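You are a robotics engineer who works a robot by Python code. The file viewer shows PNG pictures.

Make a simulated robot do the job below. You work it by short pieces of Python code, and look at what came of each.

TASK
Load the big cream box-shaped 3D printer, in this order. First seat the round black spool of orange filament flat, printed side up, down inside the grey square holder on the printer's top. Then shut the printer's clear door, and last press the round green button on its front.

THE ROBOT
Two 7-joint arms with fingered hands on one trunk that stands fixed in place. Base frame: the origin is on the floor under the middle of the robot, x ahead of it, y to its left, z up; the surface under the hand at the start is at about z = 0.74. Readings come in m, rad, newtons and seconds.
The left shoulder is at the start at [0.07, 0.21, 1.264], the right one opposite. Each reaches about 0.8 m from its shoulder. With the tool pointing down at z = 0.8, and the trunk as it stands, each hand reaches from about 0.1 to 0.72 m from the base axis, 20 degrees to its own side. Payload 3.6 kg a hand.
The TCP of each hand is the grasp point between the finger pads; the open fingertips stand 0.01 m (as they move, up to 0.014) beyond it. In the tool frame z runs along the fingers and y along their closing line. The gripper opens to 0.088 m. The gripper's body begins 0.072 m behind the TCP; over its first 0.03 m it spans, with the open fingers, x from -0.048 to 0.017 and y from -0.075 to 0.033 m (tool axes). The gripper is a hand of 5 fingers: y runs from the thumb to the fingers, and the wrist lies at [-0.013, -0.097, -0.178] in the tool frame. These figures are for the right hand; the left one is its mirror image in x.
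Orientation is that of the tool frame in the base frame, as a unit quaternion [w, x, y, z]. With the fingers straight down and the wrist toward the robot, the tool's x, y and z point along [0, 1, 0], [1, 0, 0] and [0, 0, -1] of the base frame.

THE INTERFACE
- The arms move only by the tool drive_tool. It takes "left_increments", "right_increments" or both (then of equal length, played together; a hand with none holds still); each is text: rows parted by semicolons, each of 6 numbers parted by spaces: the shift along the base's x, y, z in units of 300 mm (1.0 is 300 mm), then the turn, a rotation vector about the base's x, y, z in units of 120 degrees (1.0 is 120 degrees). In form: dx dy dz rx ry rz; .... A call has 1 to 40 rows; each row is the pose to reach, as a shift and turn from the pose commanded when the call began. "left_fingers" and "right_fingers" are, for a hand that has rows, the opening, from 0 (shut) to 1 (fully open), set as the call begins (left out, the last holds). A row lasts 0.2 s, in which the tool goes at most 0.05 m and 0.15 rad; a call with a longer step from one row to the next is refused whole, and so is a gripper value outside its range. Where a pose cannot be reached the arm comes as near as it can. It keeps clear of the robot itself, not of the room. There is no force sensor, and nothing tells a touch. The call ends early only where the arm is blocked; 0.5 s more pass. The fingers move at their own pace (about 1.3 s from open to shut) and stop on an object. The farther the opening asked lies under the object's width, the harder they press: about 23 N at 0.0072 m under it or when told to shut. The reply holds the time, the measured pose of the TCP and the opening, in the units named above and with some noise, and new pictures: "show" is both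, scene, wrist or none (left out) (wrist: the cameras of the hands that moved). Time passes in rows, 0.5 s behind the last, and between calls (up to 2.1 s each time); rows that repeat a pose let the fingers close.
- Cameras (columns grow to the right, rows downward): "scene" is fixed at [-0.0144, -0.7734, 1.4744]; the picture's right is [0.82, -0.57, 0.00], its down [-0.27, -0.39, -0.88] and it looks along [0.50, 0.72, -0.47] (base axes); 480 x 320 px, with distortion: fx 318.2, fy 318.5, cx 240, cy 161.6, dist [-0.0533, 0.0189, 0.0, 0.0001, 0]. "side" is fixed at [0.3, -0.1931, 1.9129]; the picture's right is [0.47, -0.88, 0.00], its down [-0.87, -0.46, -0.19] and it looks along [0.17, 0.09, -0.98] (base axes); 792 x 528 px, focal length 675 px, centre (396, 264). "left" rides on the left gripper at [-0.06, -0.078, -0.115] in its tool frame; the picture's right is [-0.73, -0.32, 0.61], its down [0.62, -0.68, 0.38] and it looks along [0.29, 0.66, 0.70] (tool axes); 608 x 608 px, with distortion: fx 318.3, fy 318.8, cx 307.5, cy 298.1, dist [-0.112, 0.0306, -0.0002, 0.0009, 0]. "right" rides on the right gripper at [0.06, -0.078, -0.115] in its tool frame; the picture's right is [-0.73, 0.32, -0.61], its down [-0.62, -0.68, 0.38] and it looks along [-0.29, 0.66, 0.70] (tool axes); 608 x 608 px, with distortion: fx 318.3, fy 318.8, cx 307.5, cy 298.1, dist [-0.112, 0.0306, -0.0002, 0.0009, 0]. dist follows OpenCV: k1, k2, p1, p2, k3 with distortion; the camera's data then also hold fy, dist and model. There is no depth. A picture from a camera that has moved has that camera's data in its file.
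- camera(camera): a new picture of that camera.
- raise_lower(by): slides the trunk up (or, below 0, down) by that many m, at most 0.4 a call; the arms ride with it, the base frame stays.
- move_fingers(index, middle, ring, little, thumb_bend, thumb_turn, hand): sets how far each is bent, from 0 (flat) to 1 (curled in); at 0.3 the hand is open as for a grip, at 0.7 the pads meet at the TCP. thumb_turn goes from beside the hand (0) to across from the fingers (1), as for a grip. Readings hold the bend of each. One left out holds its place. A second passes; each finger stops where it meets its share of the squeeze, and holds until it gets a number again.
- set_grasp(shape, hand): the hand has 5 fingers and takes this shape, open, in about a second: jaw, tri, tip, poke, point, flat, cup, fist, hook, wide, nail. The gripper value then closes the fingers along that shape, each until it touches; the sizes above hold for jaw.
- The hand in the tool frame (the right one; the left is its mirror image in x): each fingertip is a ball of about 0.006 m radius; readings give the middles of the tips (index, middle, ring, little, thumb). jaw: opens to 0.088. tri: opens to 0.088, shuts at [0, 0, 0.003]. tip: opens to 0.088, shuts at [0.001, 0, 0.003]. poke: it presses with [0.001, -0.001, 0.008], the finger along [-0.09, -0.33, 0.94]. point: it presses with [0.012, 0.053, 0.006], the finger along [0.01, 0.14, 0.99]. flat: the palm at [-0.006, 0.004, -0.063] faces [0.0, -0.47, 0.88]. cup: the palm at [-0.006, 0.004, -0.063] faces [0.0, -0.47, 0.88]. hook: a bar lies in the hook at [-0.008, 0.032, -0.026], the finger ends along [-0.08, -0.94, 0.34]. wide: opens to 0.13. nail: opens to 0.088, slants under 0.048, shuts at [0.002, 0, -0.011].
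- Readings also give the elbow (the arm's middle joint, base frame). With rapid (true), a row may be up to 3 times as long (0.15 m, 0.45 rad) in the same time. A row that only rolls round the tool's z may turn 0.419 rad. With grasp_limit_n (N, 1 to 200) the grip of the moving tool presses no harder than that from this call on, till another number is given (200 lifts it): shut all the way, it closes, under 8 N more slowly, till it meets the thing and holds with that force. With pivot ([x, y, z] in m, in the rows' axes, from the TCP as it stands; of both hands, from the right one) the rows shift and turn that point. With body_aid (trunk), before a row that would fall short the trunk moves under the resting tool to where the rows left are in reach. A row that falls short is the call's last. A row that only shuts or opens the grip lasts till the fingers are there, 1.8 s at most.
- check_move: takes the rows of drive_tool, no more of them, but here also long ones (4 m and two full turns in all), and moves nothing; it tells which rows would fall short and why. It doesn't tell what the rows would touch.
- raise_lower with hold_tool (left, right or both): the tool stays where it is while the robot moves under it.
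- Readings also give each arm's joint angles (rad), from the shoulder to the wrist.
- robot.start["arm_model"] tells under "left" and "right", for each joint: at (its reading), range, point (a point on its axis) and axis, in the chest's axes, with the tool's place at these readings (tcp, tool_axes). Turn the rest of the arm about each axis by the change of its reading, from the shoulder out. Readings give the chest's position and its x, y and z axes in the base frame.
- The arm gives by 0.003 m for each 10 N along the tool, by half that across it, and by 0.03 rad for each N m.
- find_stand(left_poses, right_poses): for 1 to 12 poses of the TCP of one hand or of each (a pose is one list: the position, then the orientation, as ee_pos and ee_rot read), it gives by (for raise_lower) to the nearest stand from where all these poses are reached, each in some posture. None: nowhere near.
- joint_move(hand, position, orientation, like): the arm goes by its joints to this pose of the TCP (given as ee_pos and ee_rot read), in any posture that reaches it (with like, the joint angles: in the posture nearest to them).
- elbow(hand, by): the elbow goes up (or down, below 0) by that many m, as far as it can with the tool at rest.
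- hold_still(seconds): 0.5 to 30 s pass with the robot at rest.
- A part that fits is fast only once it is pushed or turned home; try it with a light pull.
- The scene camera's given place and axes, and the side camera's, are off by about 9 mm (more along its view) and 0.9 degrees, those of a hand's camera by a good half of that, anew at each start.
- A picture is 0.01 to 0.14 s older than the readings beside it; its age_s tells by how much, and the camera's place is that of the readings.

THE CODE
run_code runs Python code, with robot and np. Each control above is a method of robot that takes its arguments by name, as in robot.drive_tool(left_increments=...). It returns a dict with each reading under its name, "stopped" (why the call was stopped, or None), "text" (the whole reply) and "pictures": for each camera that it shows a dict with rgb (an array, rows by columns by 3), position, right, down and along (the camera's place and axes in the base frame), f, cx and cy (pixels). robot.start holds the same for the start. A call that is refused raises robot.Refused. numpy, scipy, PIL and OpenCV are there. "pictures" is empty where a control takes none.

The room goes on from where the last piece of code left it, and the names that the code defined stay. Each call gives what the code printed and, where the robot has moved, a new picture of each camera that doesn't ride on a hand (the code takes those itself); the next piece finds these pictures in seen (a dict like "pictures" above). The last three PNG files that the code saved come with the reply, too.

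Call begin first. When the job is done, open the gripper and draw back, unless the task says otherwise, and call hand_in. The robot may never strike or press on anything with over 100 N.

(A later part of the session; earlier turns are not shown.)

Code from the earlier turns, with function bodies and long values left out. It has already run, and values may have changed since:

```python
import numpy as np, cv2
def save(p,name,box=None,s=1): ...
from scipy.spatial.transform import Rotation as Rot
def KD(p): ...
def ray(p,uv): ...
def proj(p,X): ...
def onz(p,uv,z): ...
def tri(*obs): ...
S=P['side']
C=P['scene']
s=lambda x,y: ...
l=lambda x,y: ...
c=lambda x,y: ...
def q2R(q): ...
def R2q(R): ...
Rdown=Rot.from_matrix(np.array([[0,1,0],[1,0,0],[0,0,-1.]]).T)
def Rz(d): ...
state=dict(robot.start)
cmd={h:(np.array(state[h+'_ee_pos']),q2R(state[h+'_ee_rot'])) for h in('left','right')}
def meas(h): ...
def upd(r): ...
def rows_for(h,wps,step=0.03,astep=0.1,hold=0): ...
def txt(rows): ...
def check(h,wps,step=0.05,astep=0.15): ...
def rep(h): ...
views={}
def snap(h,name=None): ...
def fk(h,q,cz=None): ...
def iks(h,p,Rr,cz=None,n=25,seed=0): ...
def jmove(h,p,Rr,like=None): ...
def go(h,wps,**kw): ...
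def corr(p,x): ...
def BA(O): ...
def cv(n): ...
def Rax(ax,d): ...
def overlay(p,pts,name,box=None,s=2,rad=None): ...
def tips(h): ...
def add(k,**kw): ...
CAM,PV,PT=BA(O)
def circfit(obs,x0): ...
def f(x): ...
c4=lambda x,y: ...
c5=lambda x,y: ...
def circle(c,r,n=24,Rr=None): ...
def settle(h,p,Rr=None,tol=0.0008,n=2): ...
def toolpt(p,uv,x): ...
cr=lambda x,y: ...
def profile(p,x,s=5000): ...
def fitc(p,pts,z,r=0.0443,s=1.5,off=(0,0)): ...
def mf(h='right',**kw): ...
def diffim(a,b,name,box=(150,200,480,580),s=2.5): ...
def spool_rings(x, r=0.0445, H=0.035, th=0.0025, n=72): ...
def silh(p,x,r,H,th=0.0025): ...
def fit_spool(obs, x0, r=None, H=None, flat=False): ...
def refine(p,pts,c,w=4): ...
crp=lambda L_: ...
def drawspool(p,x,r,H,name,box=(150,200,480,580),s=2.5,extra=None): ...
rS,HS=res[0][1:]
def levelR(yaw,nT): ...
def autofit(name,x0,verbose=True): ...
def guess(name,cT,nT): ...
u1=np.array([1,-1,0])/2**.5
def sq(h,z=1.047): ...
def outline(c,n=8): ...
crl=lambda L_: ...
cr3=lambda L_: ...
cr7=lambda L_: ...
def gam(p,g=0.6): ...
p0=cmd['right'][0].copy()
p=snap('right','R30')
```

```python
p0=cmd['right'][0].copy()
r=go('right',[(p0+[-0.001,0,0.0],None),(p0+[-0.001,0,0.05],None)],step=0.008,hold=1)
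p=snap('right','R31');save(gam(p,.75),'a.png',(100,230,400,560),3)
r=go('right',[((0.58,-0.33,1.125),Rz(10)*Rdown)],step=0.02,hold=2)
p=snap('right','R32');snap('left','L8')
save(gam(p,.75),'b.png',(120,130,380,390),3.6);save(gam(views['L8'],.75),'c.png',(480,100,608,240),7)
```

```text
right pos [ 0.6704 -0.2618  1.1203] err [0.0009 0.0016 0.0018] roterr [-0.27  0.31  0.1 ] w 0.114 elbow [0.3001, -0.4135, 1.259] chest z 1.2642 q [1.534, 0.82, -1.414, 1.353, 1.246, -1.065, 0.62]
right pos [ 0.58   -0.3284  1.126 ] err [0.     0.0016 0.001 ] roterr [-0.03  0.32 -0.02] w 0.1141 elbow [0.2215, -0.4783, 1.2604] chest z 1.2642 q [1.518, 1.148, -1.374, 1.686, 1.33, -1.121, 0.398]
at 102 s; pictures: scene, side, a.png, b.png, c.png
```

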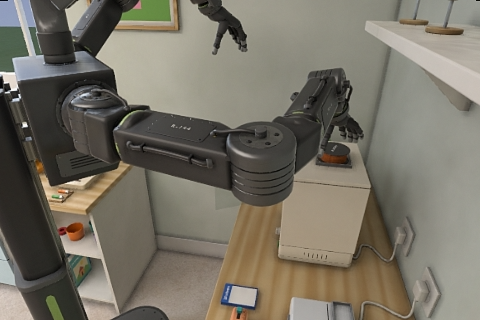

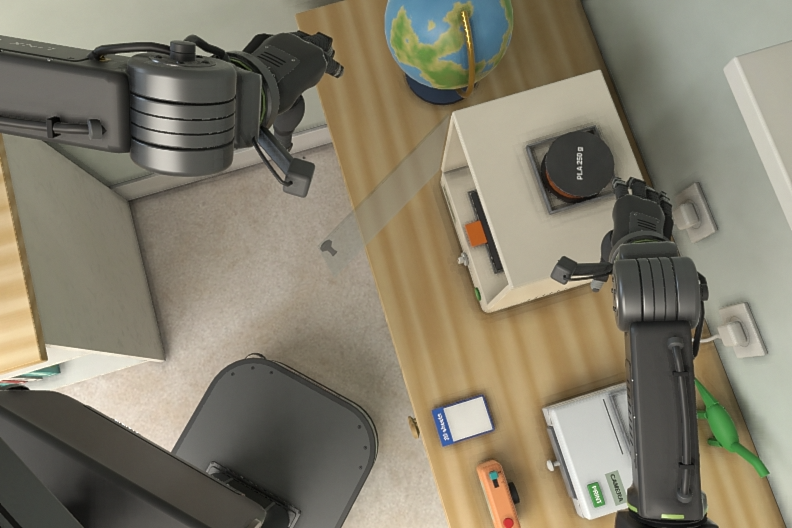

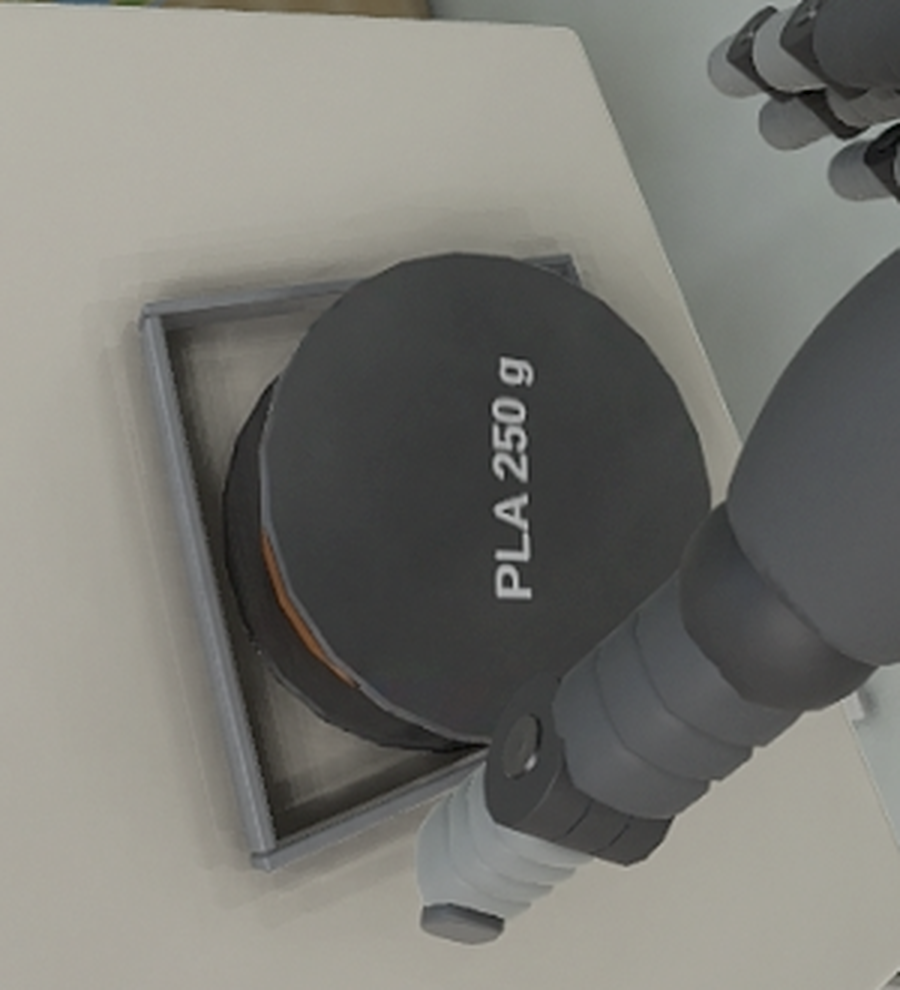

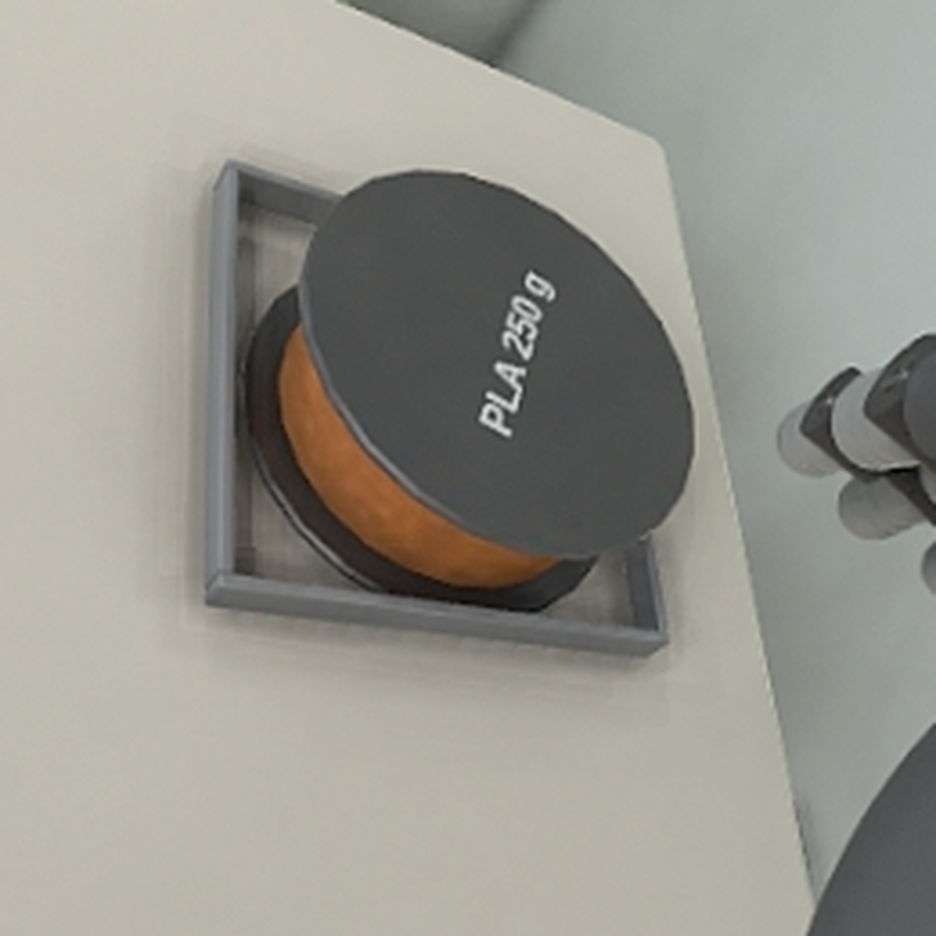

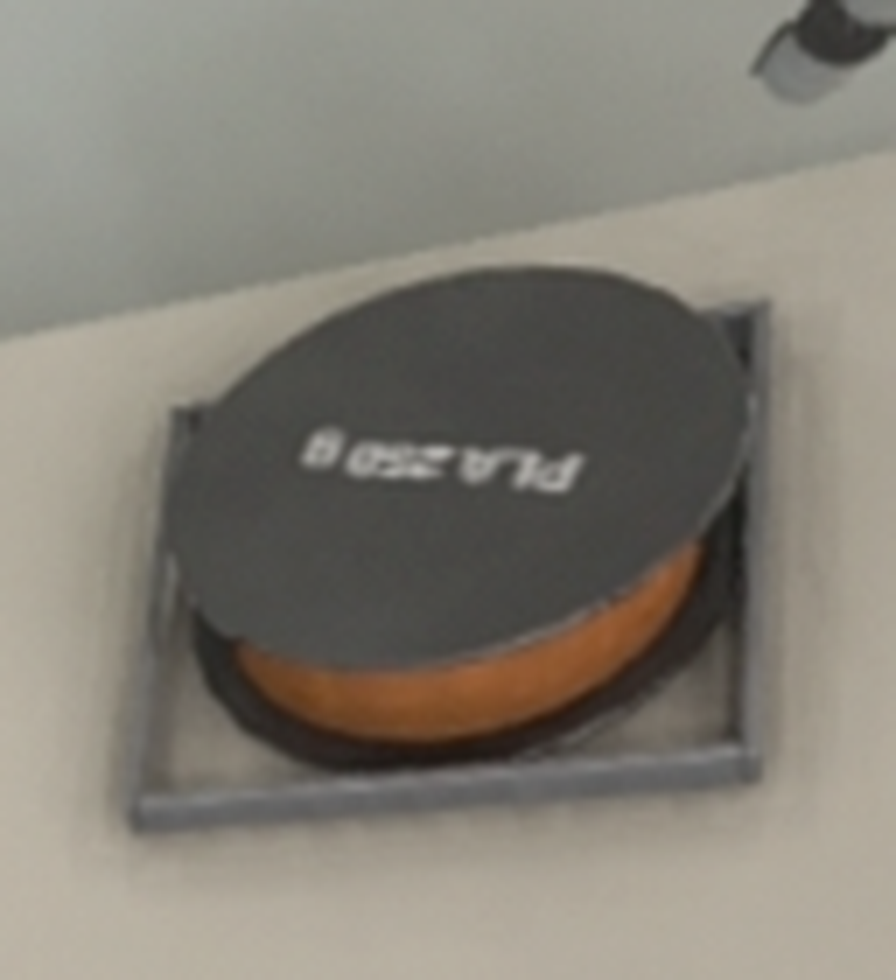

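```python
cA=lambda L_:np.array([(100+(x+.5)/3-.5,230+(y+.5)/3-.5) for x,y in L_])
cB=lambda L_:np.array([(120+(x+.5)/3.6-.5,130+(y+.5)/3.6-.5) for x,y in L_])
p31=cv('R31');p32=cv('R32');pL=cv('L8')
t31=np.vstack([refine(p31,cA([(300,340),(395,268),(455,253),(620,318),(665,372),(697,435),(711,495)]),np.array([262,395.]),2),cA([(260,450),(268,555),(310,645),(400,722)])])
b31=refine(p31,cA([(250,415),(228,480),(300,705),(345,735),(400,749)]),np.array([245,415.]),2)
t32=np.vstack([refine(p32,cB([(312,237),(375,178),(425,169),(490,180),(560,217),(630,285),(678,360),(693,440),(678,500)]),np.array([258,230.]),2),cB([(305,335),(350,430),(420,503),(500,548)])])
b32=refine(p32,cB([(280,298),(255,330),(280,512),(330,565),(580,585)]),np.array([240,255.]),2)
tL=cr7([(166,510),(215,398),(300,325),(420,276),(530,265),(640,283),(720,335),(752,410),(300,665),(400,673),(520,652),(640,592)])
bL=cr7([(195,655),(235,722),(290,761),(600,738),(680,680)])
for obs in ([(p31,t31,b31)],[(p32,t32,b32)],[(pL,tL,bL)],[(p31,t31,b31),(p32,t32,b32),(pL,tL,bL)]):
    res=fit_spool(obs,np.array([0.671,-0.261,1.074,0,0]),rS,HS);x=res[0][0];b=spool_rings(x)[3];print(x,round(res[1],2),'tilt deg',np.degrees(np.hypot(x[3],x[4])).round(1),'bottom',b.mean(0),b[:,2].min().round(4),b[:,2].max().round(4))
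drawspool(p32,np.r_[x[:3],0,0],rS,HS,'a.png',(120,130,380,390),3.6,extra=outline(sq(0.047)))
save(gam(seen['scene']),'b.png',(300,120,370,180),12)
save(gam(seen['side']),'c.png',(510,110,650,230),7)
```

```text
[ 0.6704 -0.2626  1.0735 -0.0002 -0.0213] 0.31 tilt deg 1.2 bottom [ 0.6711 -0.2626  1.0385] 1.0375 1.0394
[ 0.6711 -0.2633  1.0721  0.0023  0.0069] 0.24 tilt deg 0.4 bottom [ 0.6709 -0.2632  1.0371] 1.0368 1.0374
[ 0.671  -0.2638  1.0733  0.0176 -0.0164] 0.29 tilt deg 1.4 bottom [ 0.6715 -0.2632  1.0383] 1.0373 1.0394
[ 0.6708 -0.2629  1.0728 -0.0059 -0.0063] 0.66 tilt deg 0.5 bottom [ 0.671  -0.2631  1.0378] 1.0375 1.0382
at 102 s; pictures: a.png, b.png, c.png
```

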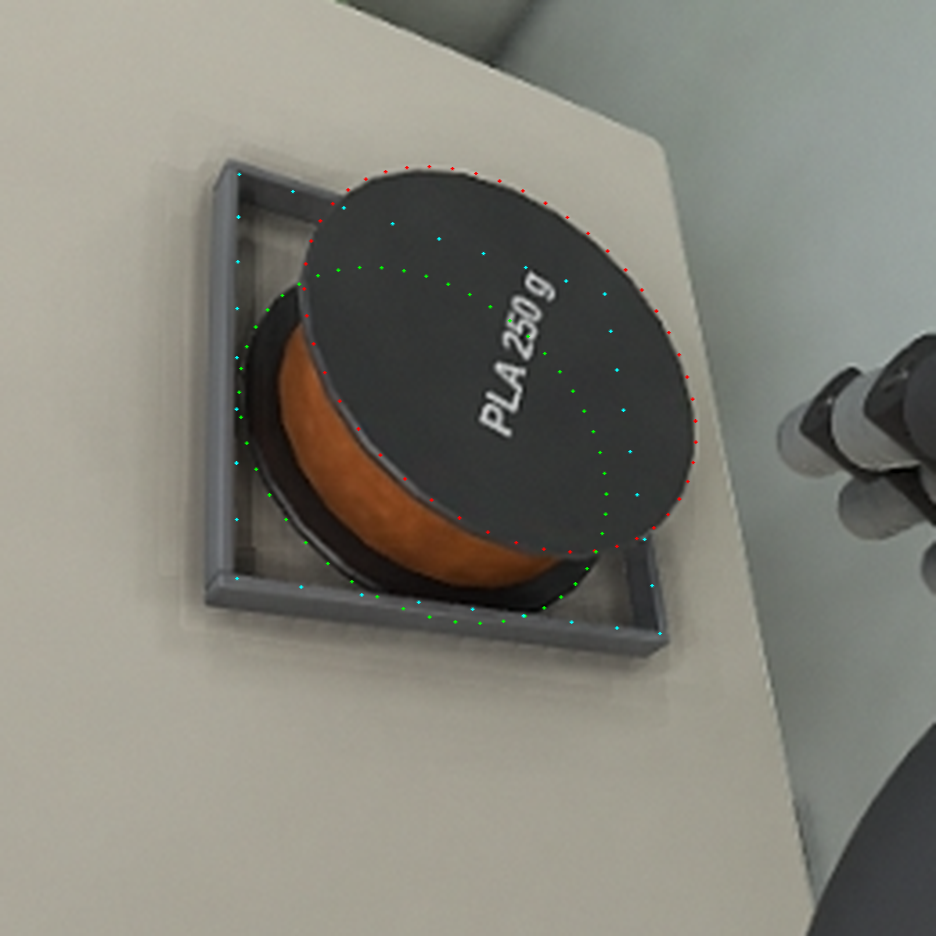

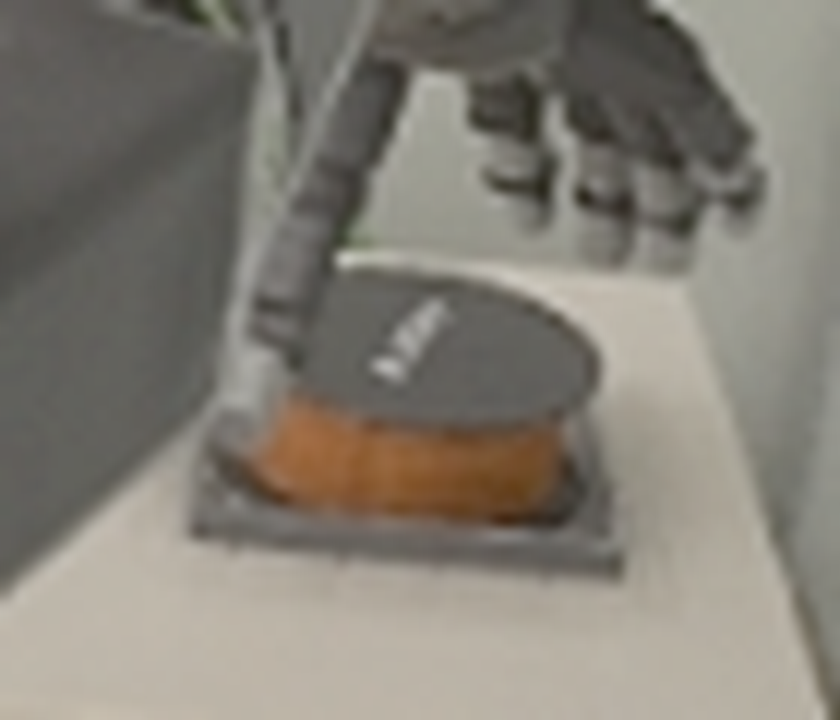

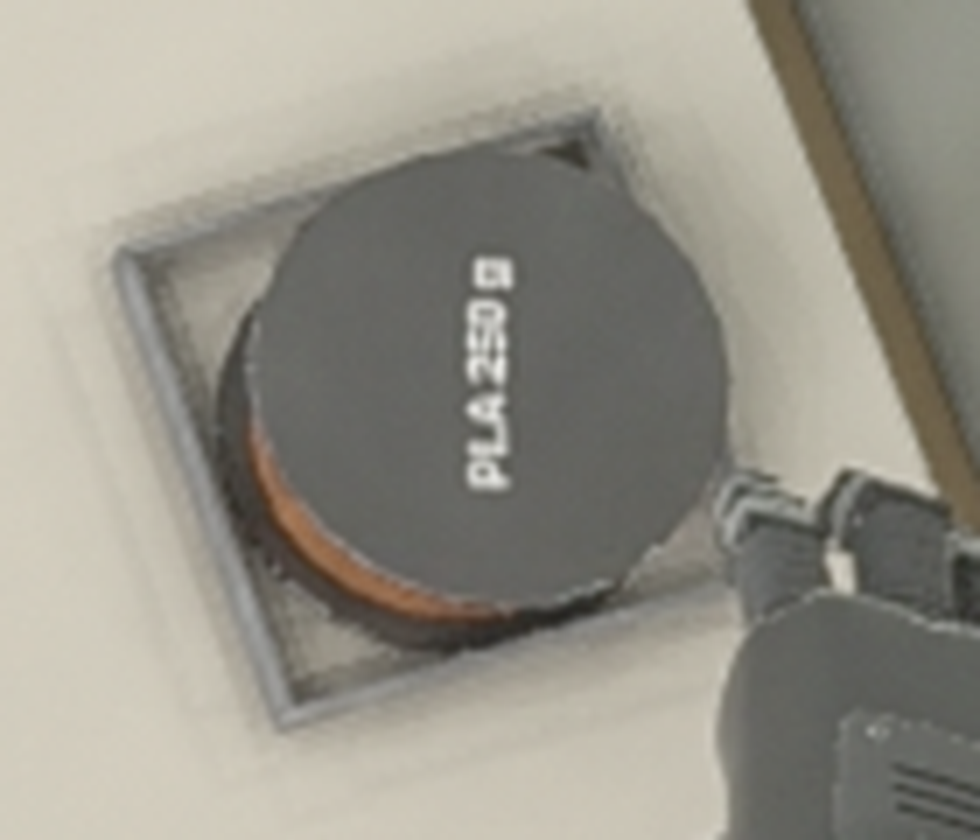

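```python
w=[((0.42,-0.40,1.12),Rz(35)*Rdown),((0.41,-0.40,0.96),Rz(45)*Rdown)]
ck=check('right',w);print(ck)
if 'every row' in ck:
    r=go('right',w,step=0.025,hold=1)
    r=upd(robot.set_grasp(shape='jaw',hand='right'))
    p=snap('right','R33');save(p,'a.png',s=1.5)
r=upd(robot.set_grasp(shape='point',hand='left'));print(state['left_bend'],state['left_fingertips'])
p=snap('left','L9');save(p,'b.png',s=1.5)
def Rup(az,pitch=0,roll=0):
    # tool z toward azimuth az, tool y down (palm up)
    z=np.array([1.,0,0]);y=np.array([0,0,-1.]);x=np.cross(y,z)
    return Rz(az)*Rax([0,1,0],pitch)*Rax([1,0,0],roll)*Rot.from_matrix(np.stack([x,y,z],1))
TIP=np.array([-0.012,0.053,0.006])
for nm,tp_,az,cz in [('door start',(0.47,-0.01,0.98),-90,1.264),('door end',(0.525,-0.22,0.98),-45,1.264),('button',(0.51,-0.235,0.7685),-45,1.15)]:
    Rr=Rup(az);print(nm);iks('left',np.array(tp_)-Rr.apply(TIP),Rr,cz,n=10)
```

```text
every row is in reach
right fingertips at the last pose, as now bent (base frame): [[0.452, -0.346, 0.968], [0.467, -0.355, 0.964], [0.476, -0.369, 0.968], [0.482, -0.387, 0.986], [0.367, -0.444, 0.965]]
right pos [ 0.4091 -0.3983  0.9615] err [-0.0009  0.0017  0.0015] roterr [-0.06  0.15 -0.18] w 0.114 elbow [0.0817, -0.519, 1.2551] chest z 1.2641 q [1.162, 1.618, -1.58, 1.869, 1.965, -0.648, -0.834]
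[0.28, 0.98, 0.96, 0.96, 0.98, 0.58] [[-0.0122, 0.0544, -0.0007], [0.0085, -0.0064, -0.0464], [0.0212, -0.0094, -0.0477], [0.0324, -0.0093, -0.0516], [-0.0162, 0.0267, -0.0225]]
door start
   [ 1.56  0.76 -2.    1.88 -0.81  0.44 -1.12] elbow [0.31 0.4  1.25] margin 0.57
   [ 1.08  0.81 -1.39  1.88 -1.32  0.75 -0.81] elbow [0.28 0.41 1.16] margin 0.64
   [ 1.95  0.49 -2.57  1.88 -2.56 -0.37  0.86] elbow [0.34 0.34 1.35] margin 0.0
   [ 1.03  0.8  -1.32  1.88  1.78 -0.79  2.34] elbow [0.27 0.41 1.15] margin 0.62
door end
   [ 1.39 -0.02 -1.82  1.58  0.47 -0.87 -1.83] elbow [0.37 0.18 1.2 ] margin 0.38
   [ 1.28  0.   -1.7   1.58 -2.7   0.92  1.17] elbow [0.36 0.18 1.17] margin 0.16
button
   [ 0.99 -0.07 -1.67  1.37  0.19 -0.82 -2.02] elbow [0.32 0.16 0.98] margin 0.34
at 108 s; pictures: scene, side, a.png, b.png
```

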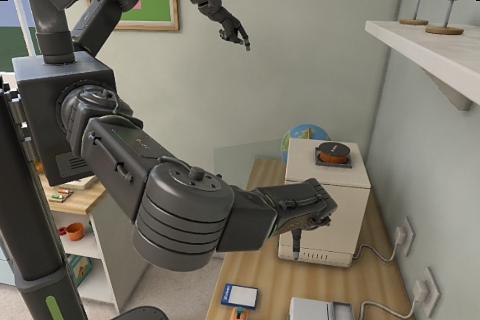

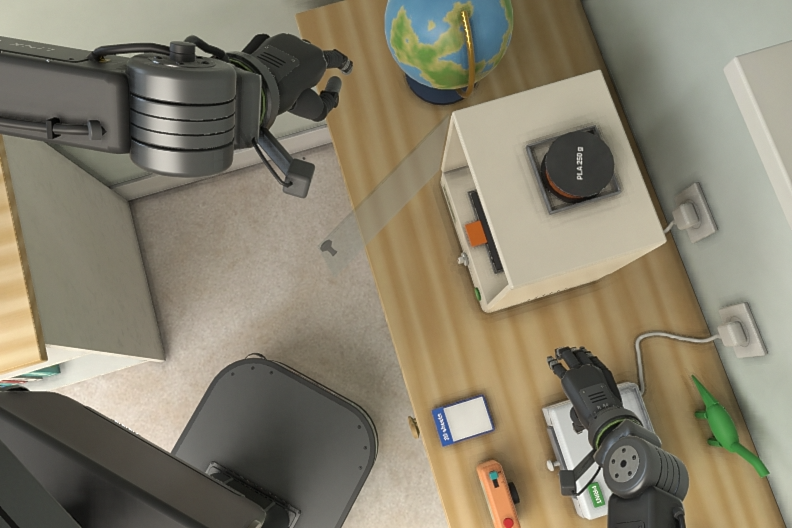

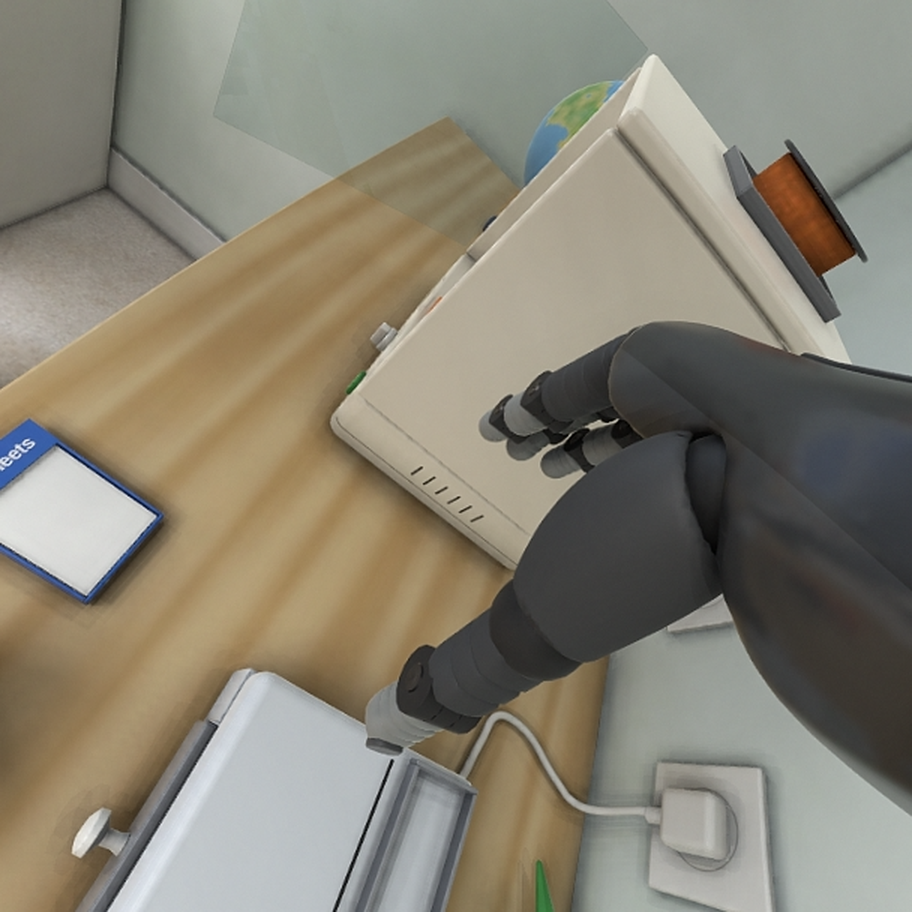

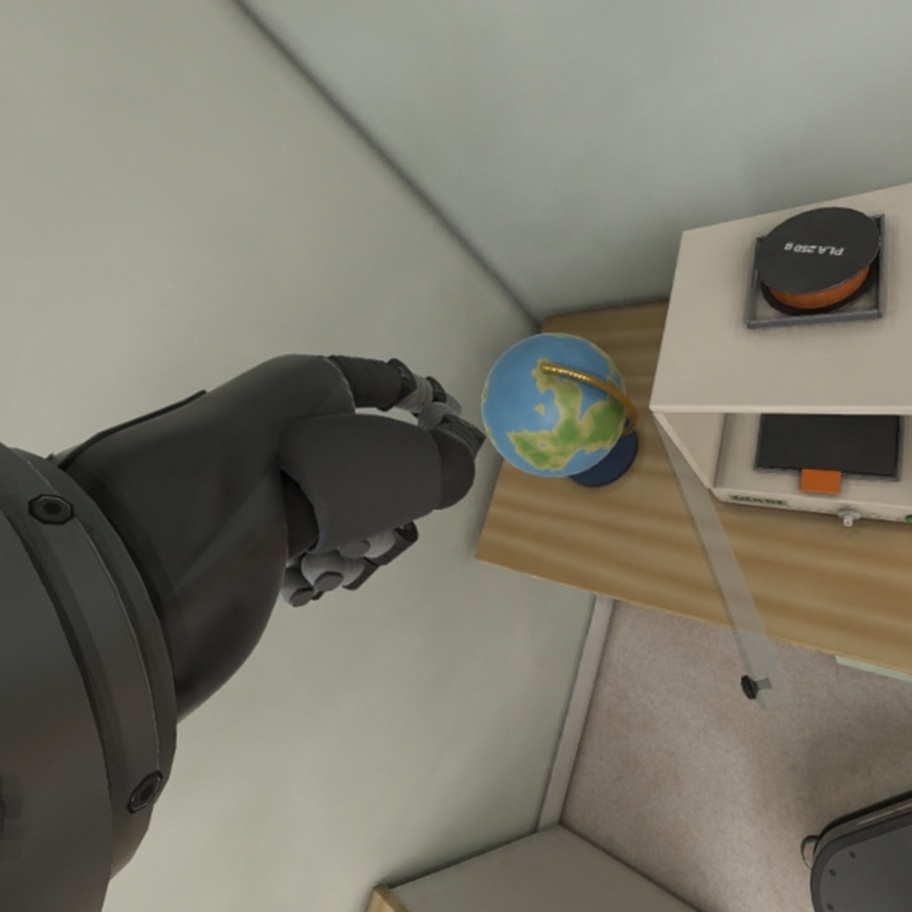

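```python
def c15(n,x,y): return (cv(n),((x+.5)/1.5-.5,(y+.5)/1.5-.5))
print('door free bottom',tri(c15('R33',213,117),c15('R16',290,147),c15('R11',329,72),c15('R9',31,324)))
# points on the door's bottom and top edges
for n,uv in [('R33',(470,247)),('R16',(590,298)),('R11',(640,283)),('R7',(465,152)),('R9',(330,412)),('R10',(505,220))]: print(n,onz(*c15(n,*uv),0.801))
for n,uv in [('R33',(648,53)),('R9',(504,218)),('R10',(833,143))]: print('top',n,onz(*c15(n,*uv),1.035))
print('cabinet',tri((corr(S,CAM['S']),(45,370)),(corr(C,CAM['C']),(88,212))))
TIP=np.array([-0.0122,0.0544,-0.0007])
qL=np.array(state['left_joint angles'])
Rs=Rup(-70);ps=np.array((0.47,0.03,1.17))-Rs.apply(TIP)
sol=iks('left',ps,Rs,n=14)
for q in sol:
    print(q)
    for a in np.linspace(0,1,7):
        t,Rr,pts=fk('left',qL+(q-qL)*a);print('    ',t.round(3),Rr.as_matrix()[:,2].round(2),pts[5].round(2),pts[3].round(2))
```

```text
door free bottom (array([ 0.4177, -0.0085,  0.8002]), array([0.0028, 0.002 , 0.0009, 0.0003]))
R33 [ 0.6727 -0.0791  0.801 ]
R16 [ 0.6611 -0.0767  0.801 ]
R11 [ 0.6423 -0.0957  0.801 ]
R7 [ 0.6641 -0.0763  0.801 ]
R9 [ 0.6449 -0.0837  0.801 ]
R10 [ 0.6388 -0.0879  0.801 ]
top R33 [ 0.6485 -0.0971  1.035 ]
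top R9 [ 0.6724 -0.0774  1.035 ]
top R10 [ 0.6569 -0.0822  1.035 ]
cabinet (array([0.0484, 0.3755, 0.6994]), array([0.0091, 0.0091]))
   [ 2.11  0.95 -1.99  2.2  -1.22  0.49 -0.1 ] elbow [0.25 0.44 1.36] margin 0.31
   [ 1.61  0.98 -1.42  2.2  -1.45  0.78  0.01] elbow [0.26 0.45 1.28] margin 0.31
   [-0.72  2.34  0.77  2.2   2.39 -0.28  2.66] elbow [0.23 0.42 1.42] margin 0.23
   [ 1.36  0.94 -1.12  2.2  -1.53  0.94  0.03] elbow [0.27 0.44 1.23] margin 0.31
   [-0.75  2.31  0.82  2.2  -0.85  0.3  -0.39] elbow [0.24 0.42 1.41] margin 0.25
   [-0.5   2.57  0.48  2.2  -2.59 -0.24  1.46] elbow [0.22 0.37 1.48] margin 0.0
[ 2.1147  0.9459 -1.9926  2.2044 -1.2165  0.4938 -0.105 ]
     [0.484 0.005 1.325] [ 0. -0. -1.] [0.39 0.02 1.5 ] [0.28 0.29 1.48]
     [0.559 0.011 1.357] [ 0.47  0.05 -0.88] [0.4  0.05 1.48] [0.28 0.32 1.46]
     [0.588 0.006 1.393] [ 0.83  0.02 -0.56] [0.41 0.08 1.45] [0.28 0.35 1.44]
     [ 0.573 -0.009  1.406] [ 0.98 -0.14 -0.13] [0.41 0.11 1.41] [0.28 0.37 1.42]
     [ 0.531 -0.021  1.378] [ 0.88 -0.43  0.19] [0.41 0.14 1.38] [0.27 0.4  1.4 ]
     [ 0.486 -0.014  1.311] [ 0.61 -0.75  0.24] [0.4  0.17 1.35] [0.26 0.42 1.38]
     [0.459 0.025 1.224] [ 0.34 -0.94  0.  ] [0.39 0.19 1.32] [0.25 0.44 1.36]
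[ 1.6148  0.9848 -1.4174  2.2044 -1.4479  0.7836  0.0127]
     [0.484 0.005 1.325] [ 0. -0. -1.] [0.39 0.02 1.5 ] [0.28 0.29 1.48]
     [ 0.555 -0.016  1.359] [ 0.47 -0.08 -0.88] [0.4  0.05 1.47] [0.3  0.32 1.44]
     [ 0.571 -0.036  1.403] [ 0.81 -0.21 -0.55] [0.41 0.08 1.44] [0.3  0.35 1.41]
     [ 0.539 -0.05   1.422] [ 0.91 -0.39 -0.11] [0.41 0.11 1.41] [0.31 0.38 1.37]
     [ 0.488 -0.05   1.392] [ 0.76 -0.61  0.22] [0.41 0.14 1.38] [0.3  0.4  1.34]
     [ 0.454 -0.03   1.316] [ 0.49 -0.83  0.26] [0.4  0.16 1.35] [0.28 0.43 1.3 ]
     [0.459 0.025 1.224] [ 0.34 -0.94 -0.  ] [0.39 0.19 1.32] [0.26 0.45 1.28]
[-0.7154  2.3366  0.7713  2.2045  2.3916 -0.2788  2.6609]
     [0.484 0.005 1.325] [ 0. -0. -1.] [0.39 0.02 1.5 ] [0.28 0.29 1.48]
     [0.481 0.009 1.302] [-0.31 -0.68 -0.67] [0.44 0.14 1.45] [0.31 0.38 1.34]
     [0.51  0.11  1.298] [-0.13 -0.99 -0.12] [0.45 0.29 1.37] [0.25 0.46 1.24]
     [0.514 0.237 1.289] [ 0.28 -0.95  0.15] [0.4  0.4  1.33] [0.15 0.51 1.23]
     [0.502 0.284 1.301] [ 0.52 -0.84  0.14] [0.36 0.41 1.36] [0.09 0.52 1.3 ]
     [0.505 0.199 1.293] [ 0.53 -0.85  0.05] [0.37 0.33 1.37] [0.12 0.48 1.39]
     [0.459 0.025 1.224] [ 0.34 -0.94  0.  ] [0.39 0.19 1.32] [0.23 0.42 1.42]
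[ 1.3584  0.9389 -1.1203  2.2044 -1.5318  0.9432  0.0298]
     [0.484 0.005 1.325] [ 0. -0. -1.] [0.39 0.02 1.5 ] [0.28 0.29 1.48]
     [ 0.55  -0.034  1.359] [ 0.46 -0.14 -0.88] [0.4  0.04 1.47] [0.3  0.32 1.43]
     [ 0.557 -0.062  1.409] [ 0.78 -0.33 -0.53] [0.41 0.07 1.44] [0.32 0.34 1.39]
     [ 0.516 -0.071  1.432] [ 0.85 -0.52 -0.07] [0.41 0.1  1.41] [0.32 0.37 1.34]
     [ 0.462 -0.063  1.401] [ 0.67 -0.7   0.26] [0.41 0.13 1.38] [0.31 0.4  1.3 ]
     [ 0.437 -0.037  1.319] [ 0.42 -0.86  0.28] [0.4  0.16 1.35] [0.29 0.42 1.26]
     [0.459 0.025 1.224] [ 0.34 -0.94  0.  ] [0.39 0.19 1.32] [0.27 0.44 1.23]
[-0.751   2.3128  0.8162  2.2045 -0.8493  0.3041 -0.3939]
     [0.484 0.005 1.325] [ 0. -0. -1.] [0.39 0.02 1.5 ] [0.28 0.29 1.48]
     [0.567 0.046 1.32 ] [ 0.21 -0.34 -0.91] [0.44 0.14 1.45] [0.31 0.38 1.34]
     [0.63  0.219 1.307] [ 0.63 -0.25 -0.74] [0.45 0.29 1.37] [0.25 0.46 1.24]
     [0.602 0.396 1.322] [ 0.86  0.29 -0.43] [0.4  0.4  1.33] [0.15 0.5  1.22]
     [0.559 0.404 1.386] [0.89 0.44 0.15] [0.36 0.41 1.36] [0.09 0.52 1.3 ]
     [0.548 0.228 1.365] [ 0.88 -0.25  0.39] [0.37 0.33 1.37] [0.13 0.49 1.39]
     [0.459 0.025 1.224] [ 0.34 -0.94 -0.  ] [0.39 0.19 1.32] [0.24 0.42 1.41]
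[-0.503   2.5656  0.4757  2.2046 -2.5895 -0.2433  1.461 ]
     [0.484 0.005 1.325] [ 0. -0. -1.] [0.39 0.02 1.5 ] [0.28 0.29 1.48]
     [0.611 0.106 1.343] [ 0.44 -0.28 -0.85] [0.45 0.16 1.45] [0.3  0.39 1.35]
     [0.647 0.332 1.355] [ 0.83  0.03 -0.55] [0.45 0.31 1.37] [0.23 0.47 1.25]
     [0.56  0.485 1.417] [ 0.83  0.55 -0.07] [0.39 0.41 1.34] [0.13 0.51 1.25]
     [0.507 0.41  1.487] [0.76 0.4  0.51] [0.34 0.43 1.37] [0.06 0.51 1.34]
     [0.517 0.207 1.41 ] [ 0.77 -0.36  0.52] [0.36 0.34 1.39] [0.1  0.46 1.45]
     [0.459 0.025 1.224] [ 0.34 -0.94  0.  ] [0.39 0.19 1.32] [0.22 0.37 1.48]
at 108 s; pictures: none, as the robot has not moved
```

```python
r=jmove('left',ps,Rs,[2.0,0.95,-1.85,2.2,-1.28,0.56,-0.07])
HG=np.array([0.666,-0.0775,0])
def doorpose(ang,off,rr=0.205,z=0.99,az=None):
    a=np.radians(ang);d=np.array([np.cos(a),np.sin(a),0]);n=np.array([np.sin(a),-np.cos(a),0])
    tip=HG+rr*d+off*n+[0,0,z]
    if az is None: az=np.interp(ang,[164,225],[-80,-45])
    Rr=Rup(az);return tip-Rr.apply(TIP),Rr
pre=doorpose(164,0.05);print(pre[0],pre[0]+pre[1].apply(TIP))
arc=[doorpose(a,0.008) for a in np.arange(164,225.1,6.1)]
print(check('left',[(pre[0]+[0,0,0.15],pre[1]),pre]+arc))
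p=snap('left','L10');save(p,'a.png',s=1.5)
```

```text
None  [-0.0005, -0.0489, 0.0013]]
right_joint angles: [1.159, 1.614, -1.585, 1.864, 1.969, -0.642, -0.841]
right_elbow: [0.0869, -0.5184, 1.2603]
trunk travel left (down, up): [-0.8, 0.14]
chest position: [0.002, -0.0008, 1.2678]
chest axes: [[1.0, 0.0, -0.002], [0.0, 1.0, 0.0008], [0.002, -0.0008, 1.0]]
left pos [0.4605 0.0248 1.2239] err [ 0.0017 -0.0004 -0.0005] roterr [ 0.09 -0.07 -0.21] w 0.081 elbow [0.2516, 0.4483, 1.3343] chest z 1.2678 q [1.957, 0.979, -1.819, 2.21, -1.318, 0.583, -0.049]
[0.4708 0.0243 1.0444] [0.4827 0.0271 0.99  ]
every row is in reach
left fingertips at the last pose, as now bent (base frame): [[0.516, -0.217, 0.991], [0.468, -0.198, 1.05], [0.455, -0.203, 1.052], [0.446, -0.208, 1.052], [0.502, -0.199, 1.018]]
at 111 s; pictures: scene, side, a.png
```

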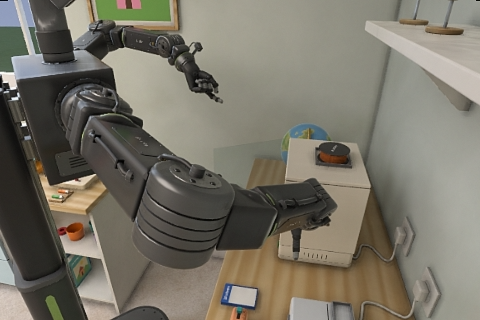

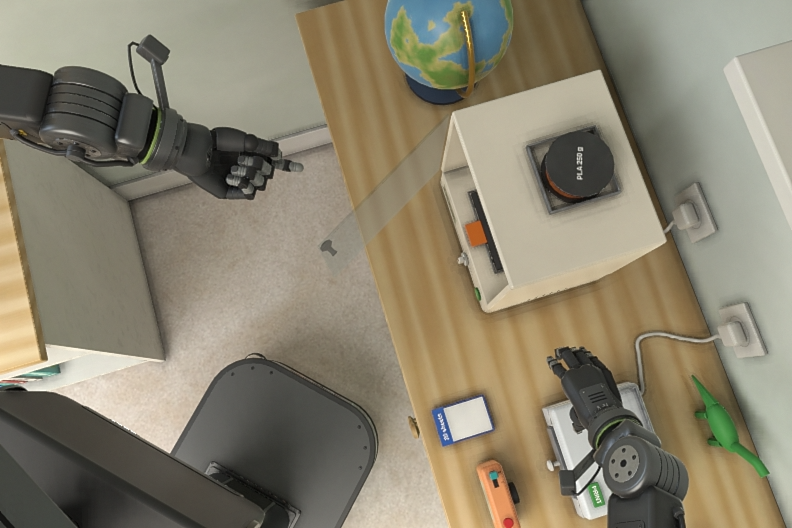

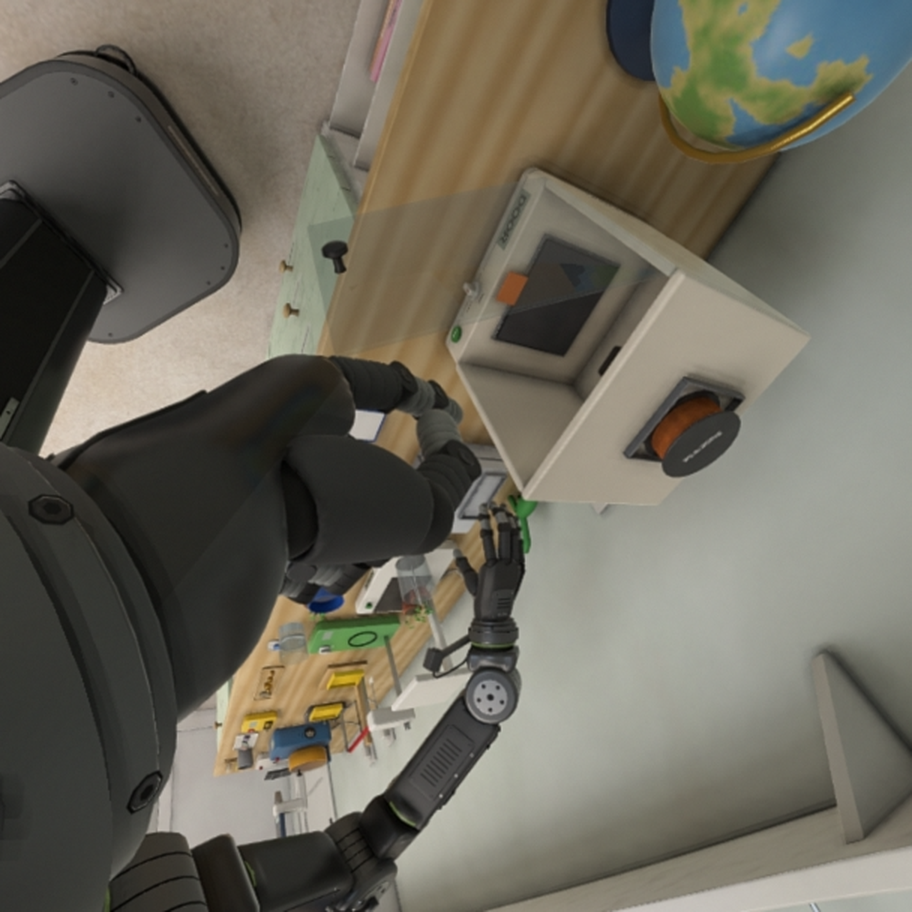

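```python
r=go('left',[(pre[0]+[0,0,0.15],pre[1]),pre],step=0.025,hold=1)
p=snap('left','L11');save(p,'a.png',s=1.2)
r=go('left',[doorpose(164,0.012)]+[doorpose(a,0.008) for a in np.arange(165,213.1,2)],step=0.012,hold=2)
print(tips('left')[0])
p=snap('left','L12');save(p,'b.png',s=1.5)
p=snap('right','R34');save(p,'c.png',s=1.5)
```

```text
left pos [0.471  0.0234 1.0452] err [ 0.0002 -0.0009  0.0008] roterr [ 0.11 -0.32 -0.1 ] w 0.081 elbow [0.279, 0.434, 1.234] chest z 1.2678 q [1.443, 0.906, -1.827, 1.983, -1.246, 0.426, -0.679]
left pos [ 0.4815 -0.1895  1.0439] err [ 0.001   0.001  -0.0005] roterr [0.13 0.13 0.11] w 0.081 elbow [0.3525, 0.2357, 1.1464] chest z 1.2636 q [1.175, 0.176, -1.571, 1.827, -2.681, 0.963, 0.963]
[ 0.4908 -0.1824  0.9909]
at 120 s; pictures: scene, side, a.png, b.png, c.png
```

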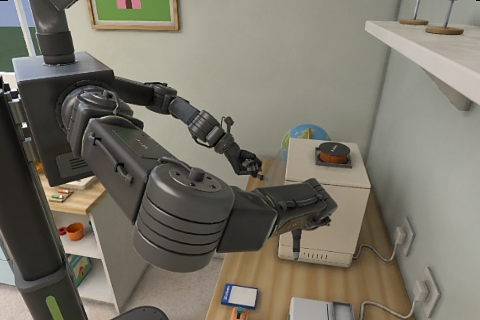

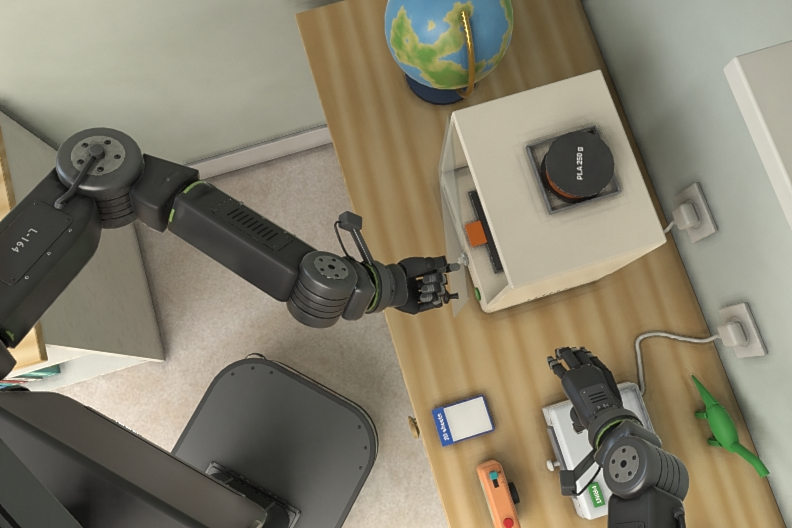

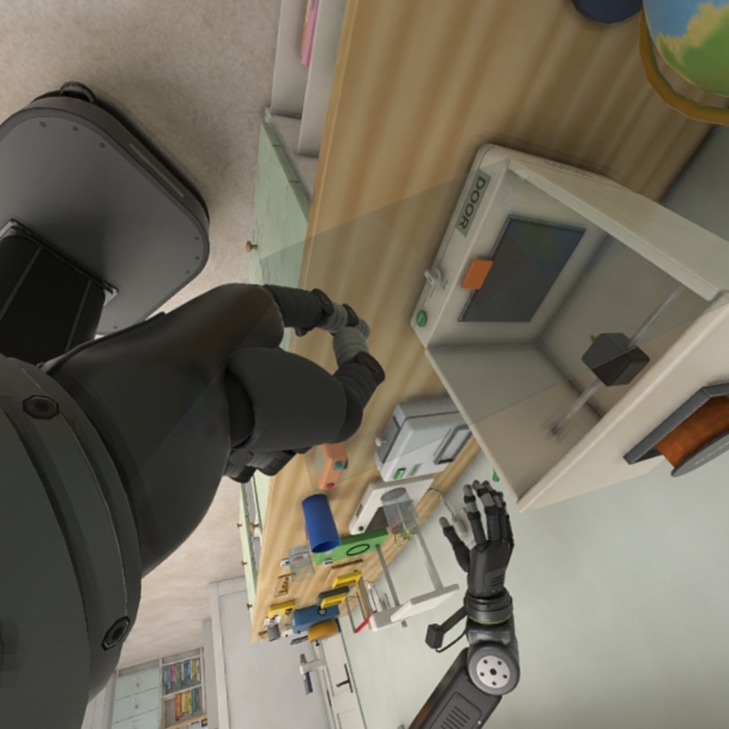

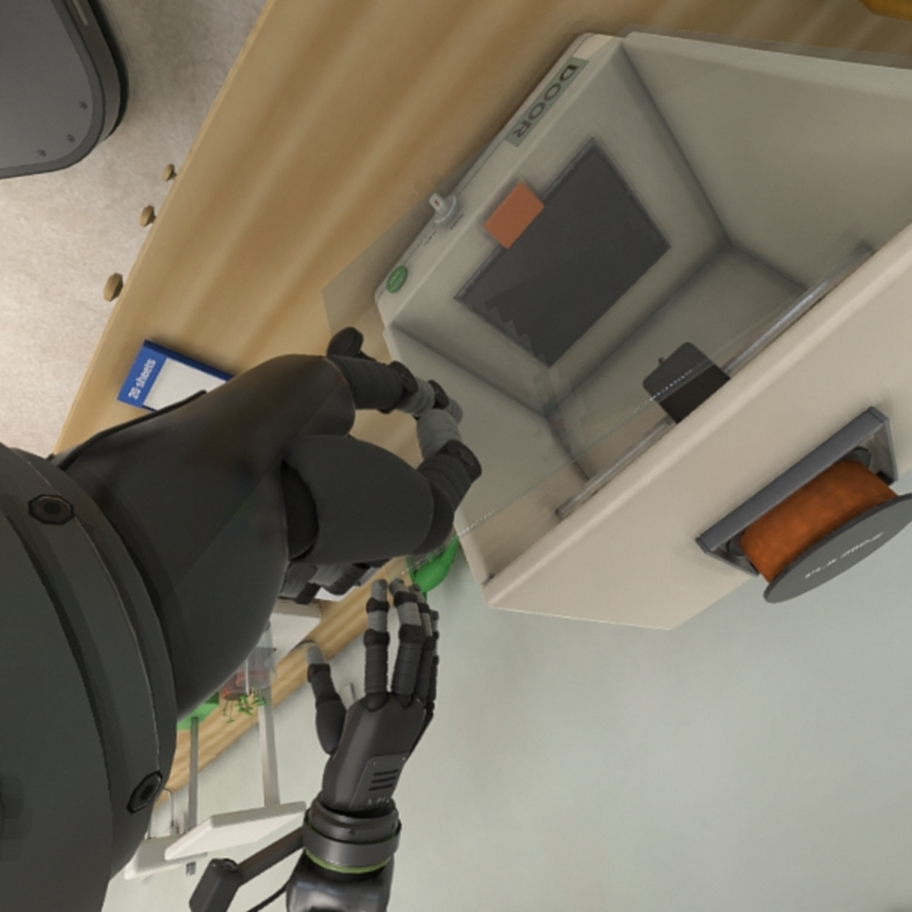

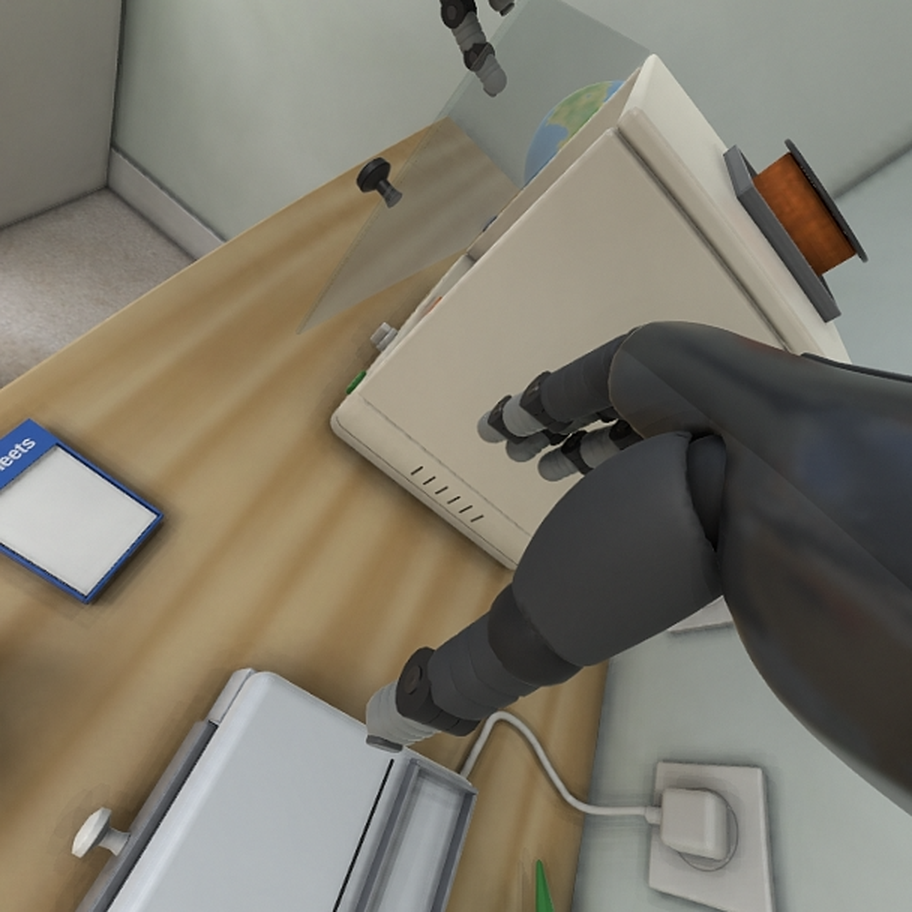

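```python
w=[doorpose(a,0.008) for a in np.arange(214,225.1,1)]
ck=check('left',w+[doorpose(225,0.0)]);print(ck)
if 'every row' in ck:
    r=go('left',w,step=0.006,hold=2)
    print(tips('left')[0],(tips('left')[0]-PT['tFL'])@u1,state['left_fingertips'][0])
    p=snap('left','L13');save(p,'a.png',s=1.5)
    p=snap('right','R35');save(p,'b.png',(200,0,460,300),3.4)
```

```text
every row is in reach
left fingertips at the last pose, as now bent (base frame): [[0.521, -0.223, 0.991], [0.473, -0.203, 1.05], [0.461, -0.209, 1.052], [0.451, -0.214, 1.052], [0.507, -0.205, 1.018]]
left pos [ 0.5074 -0.2258  1.044 ] err [ 0.0001  0.0001 -0.0004] roterr [ 0.11 -0.04 -0.18] w 0.081 elbow [0.3496, 0.1833, 1.1405] chest z 1.2636 q [1.157, 0.012, -1.541, 1.627, -2.733, 1.021, 1.016]
[ 0.516  -0.2177  0.991 ] -0.012321226323335214 [-0.0117, 0.053, 0.0003]
at 123 s; pictures: scene, side, a.png, b.png
```

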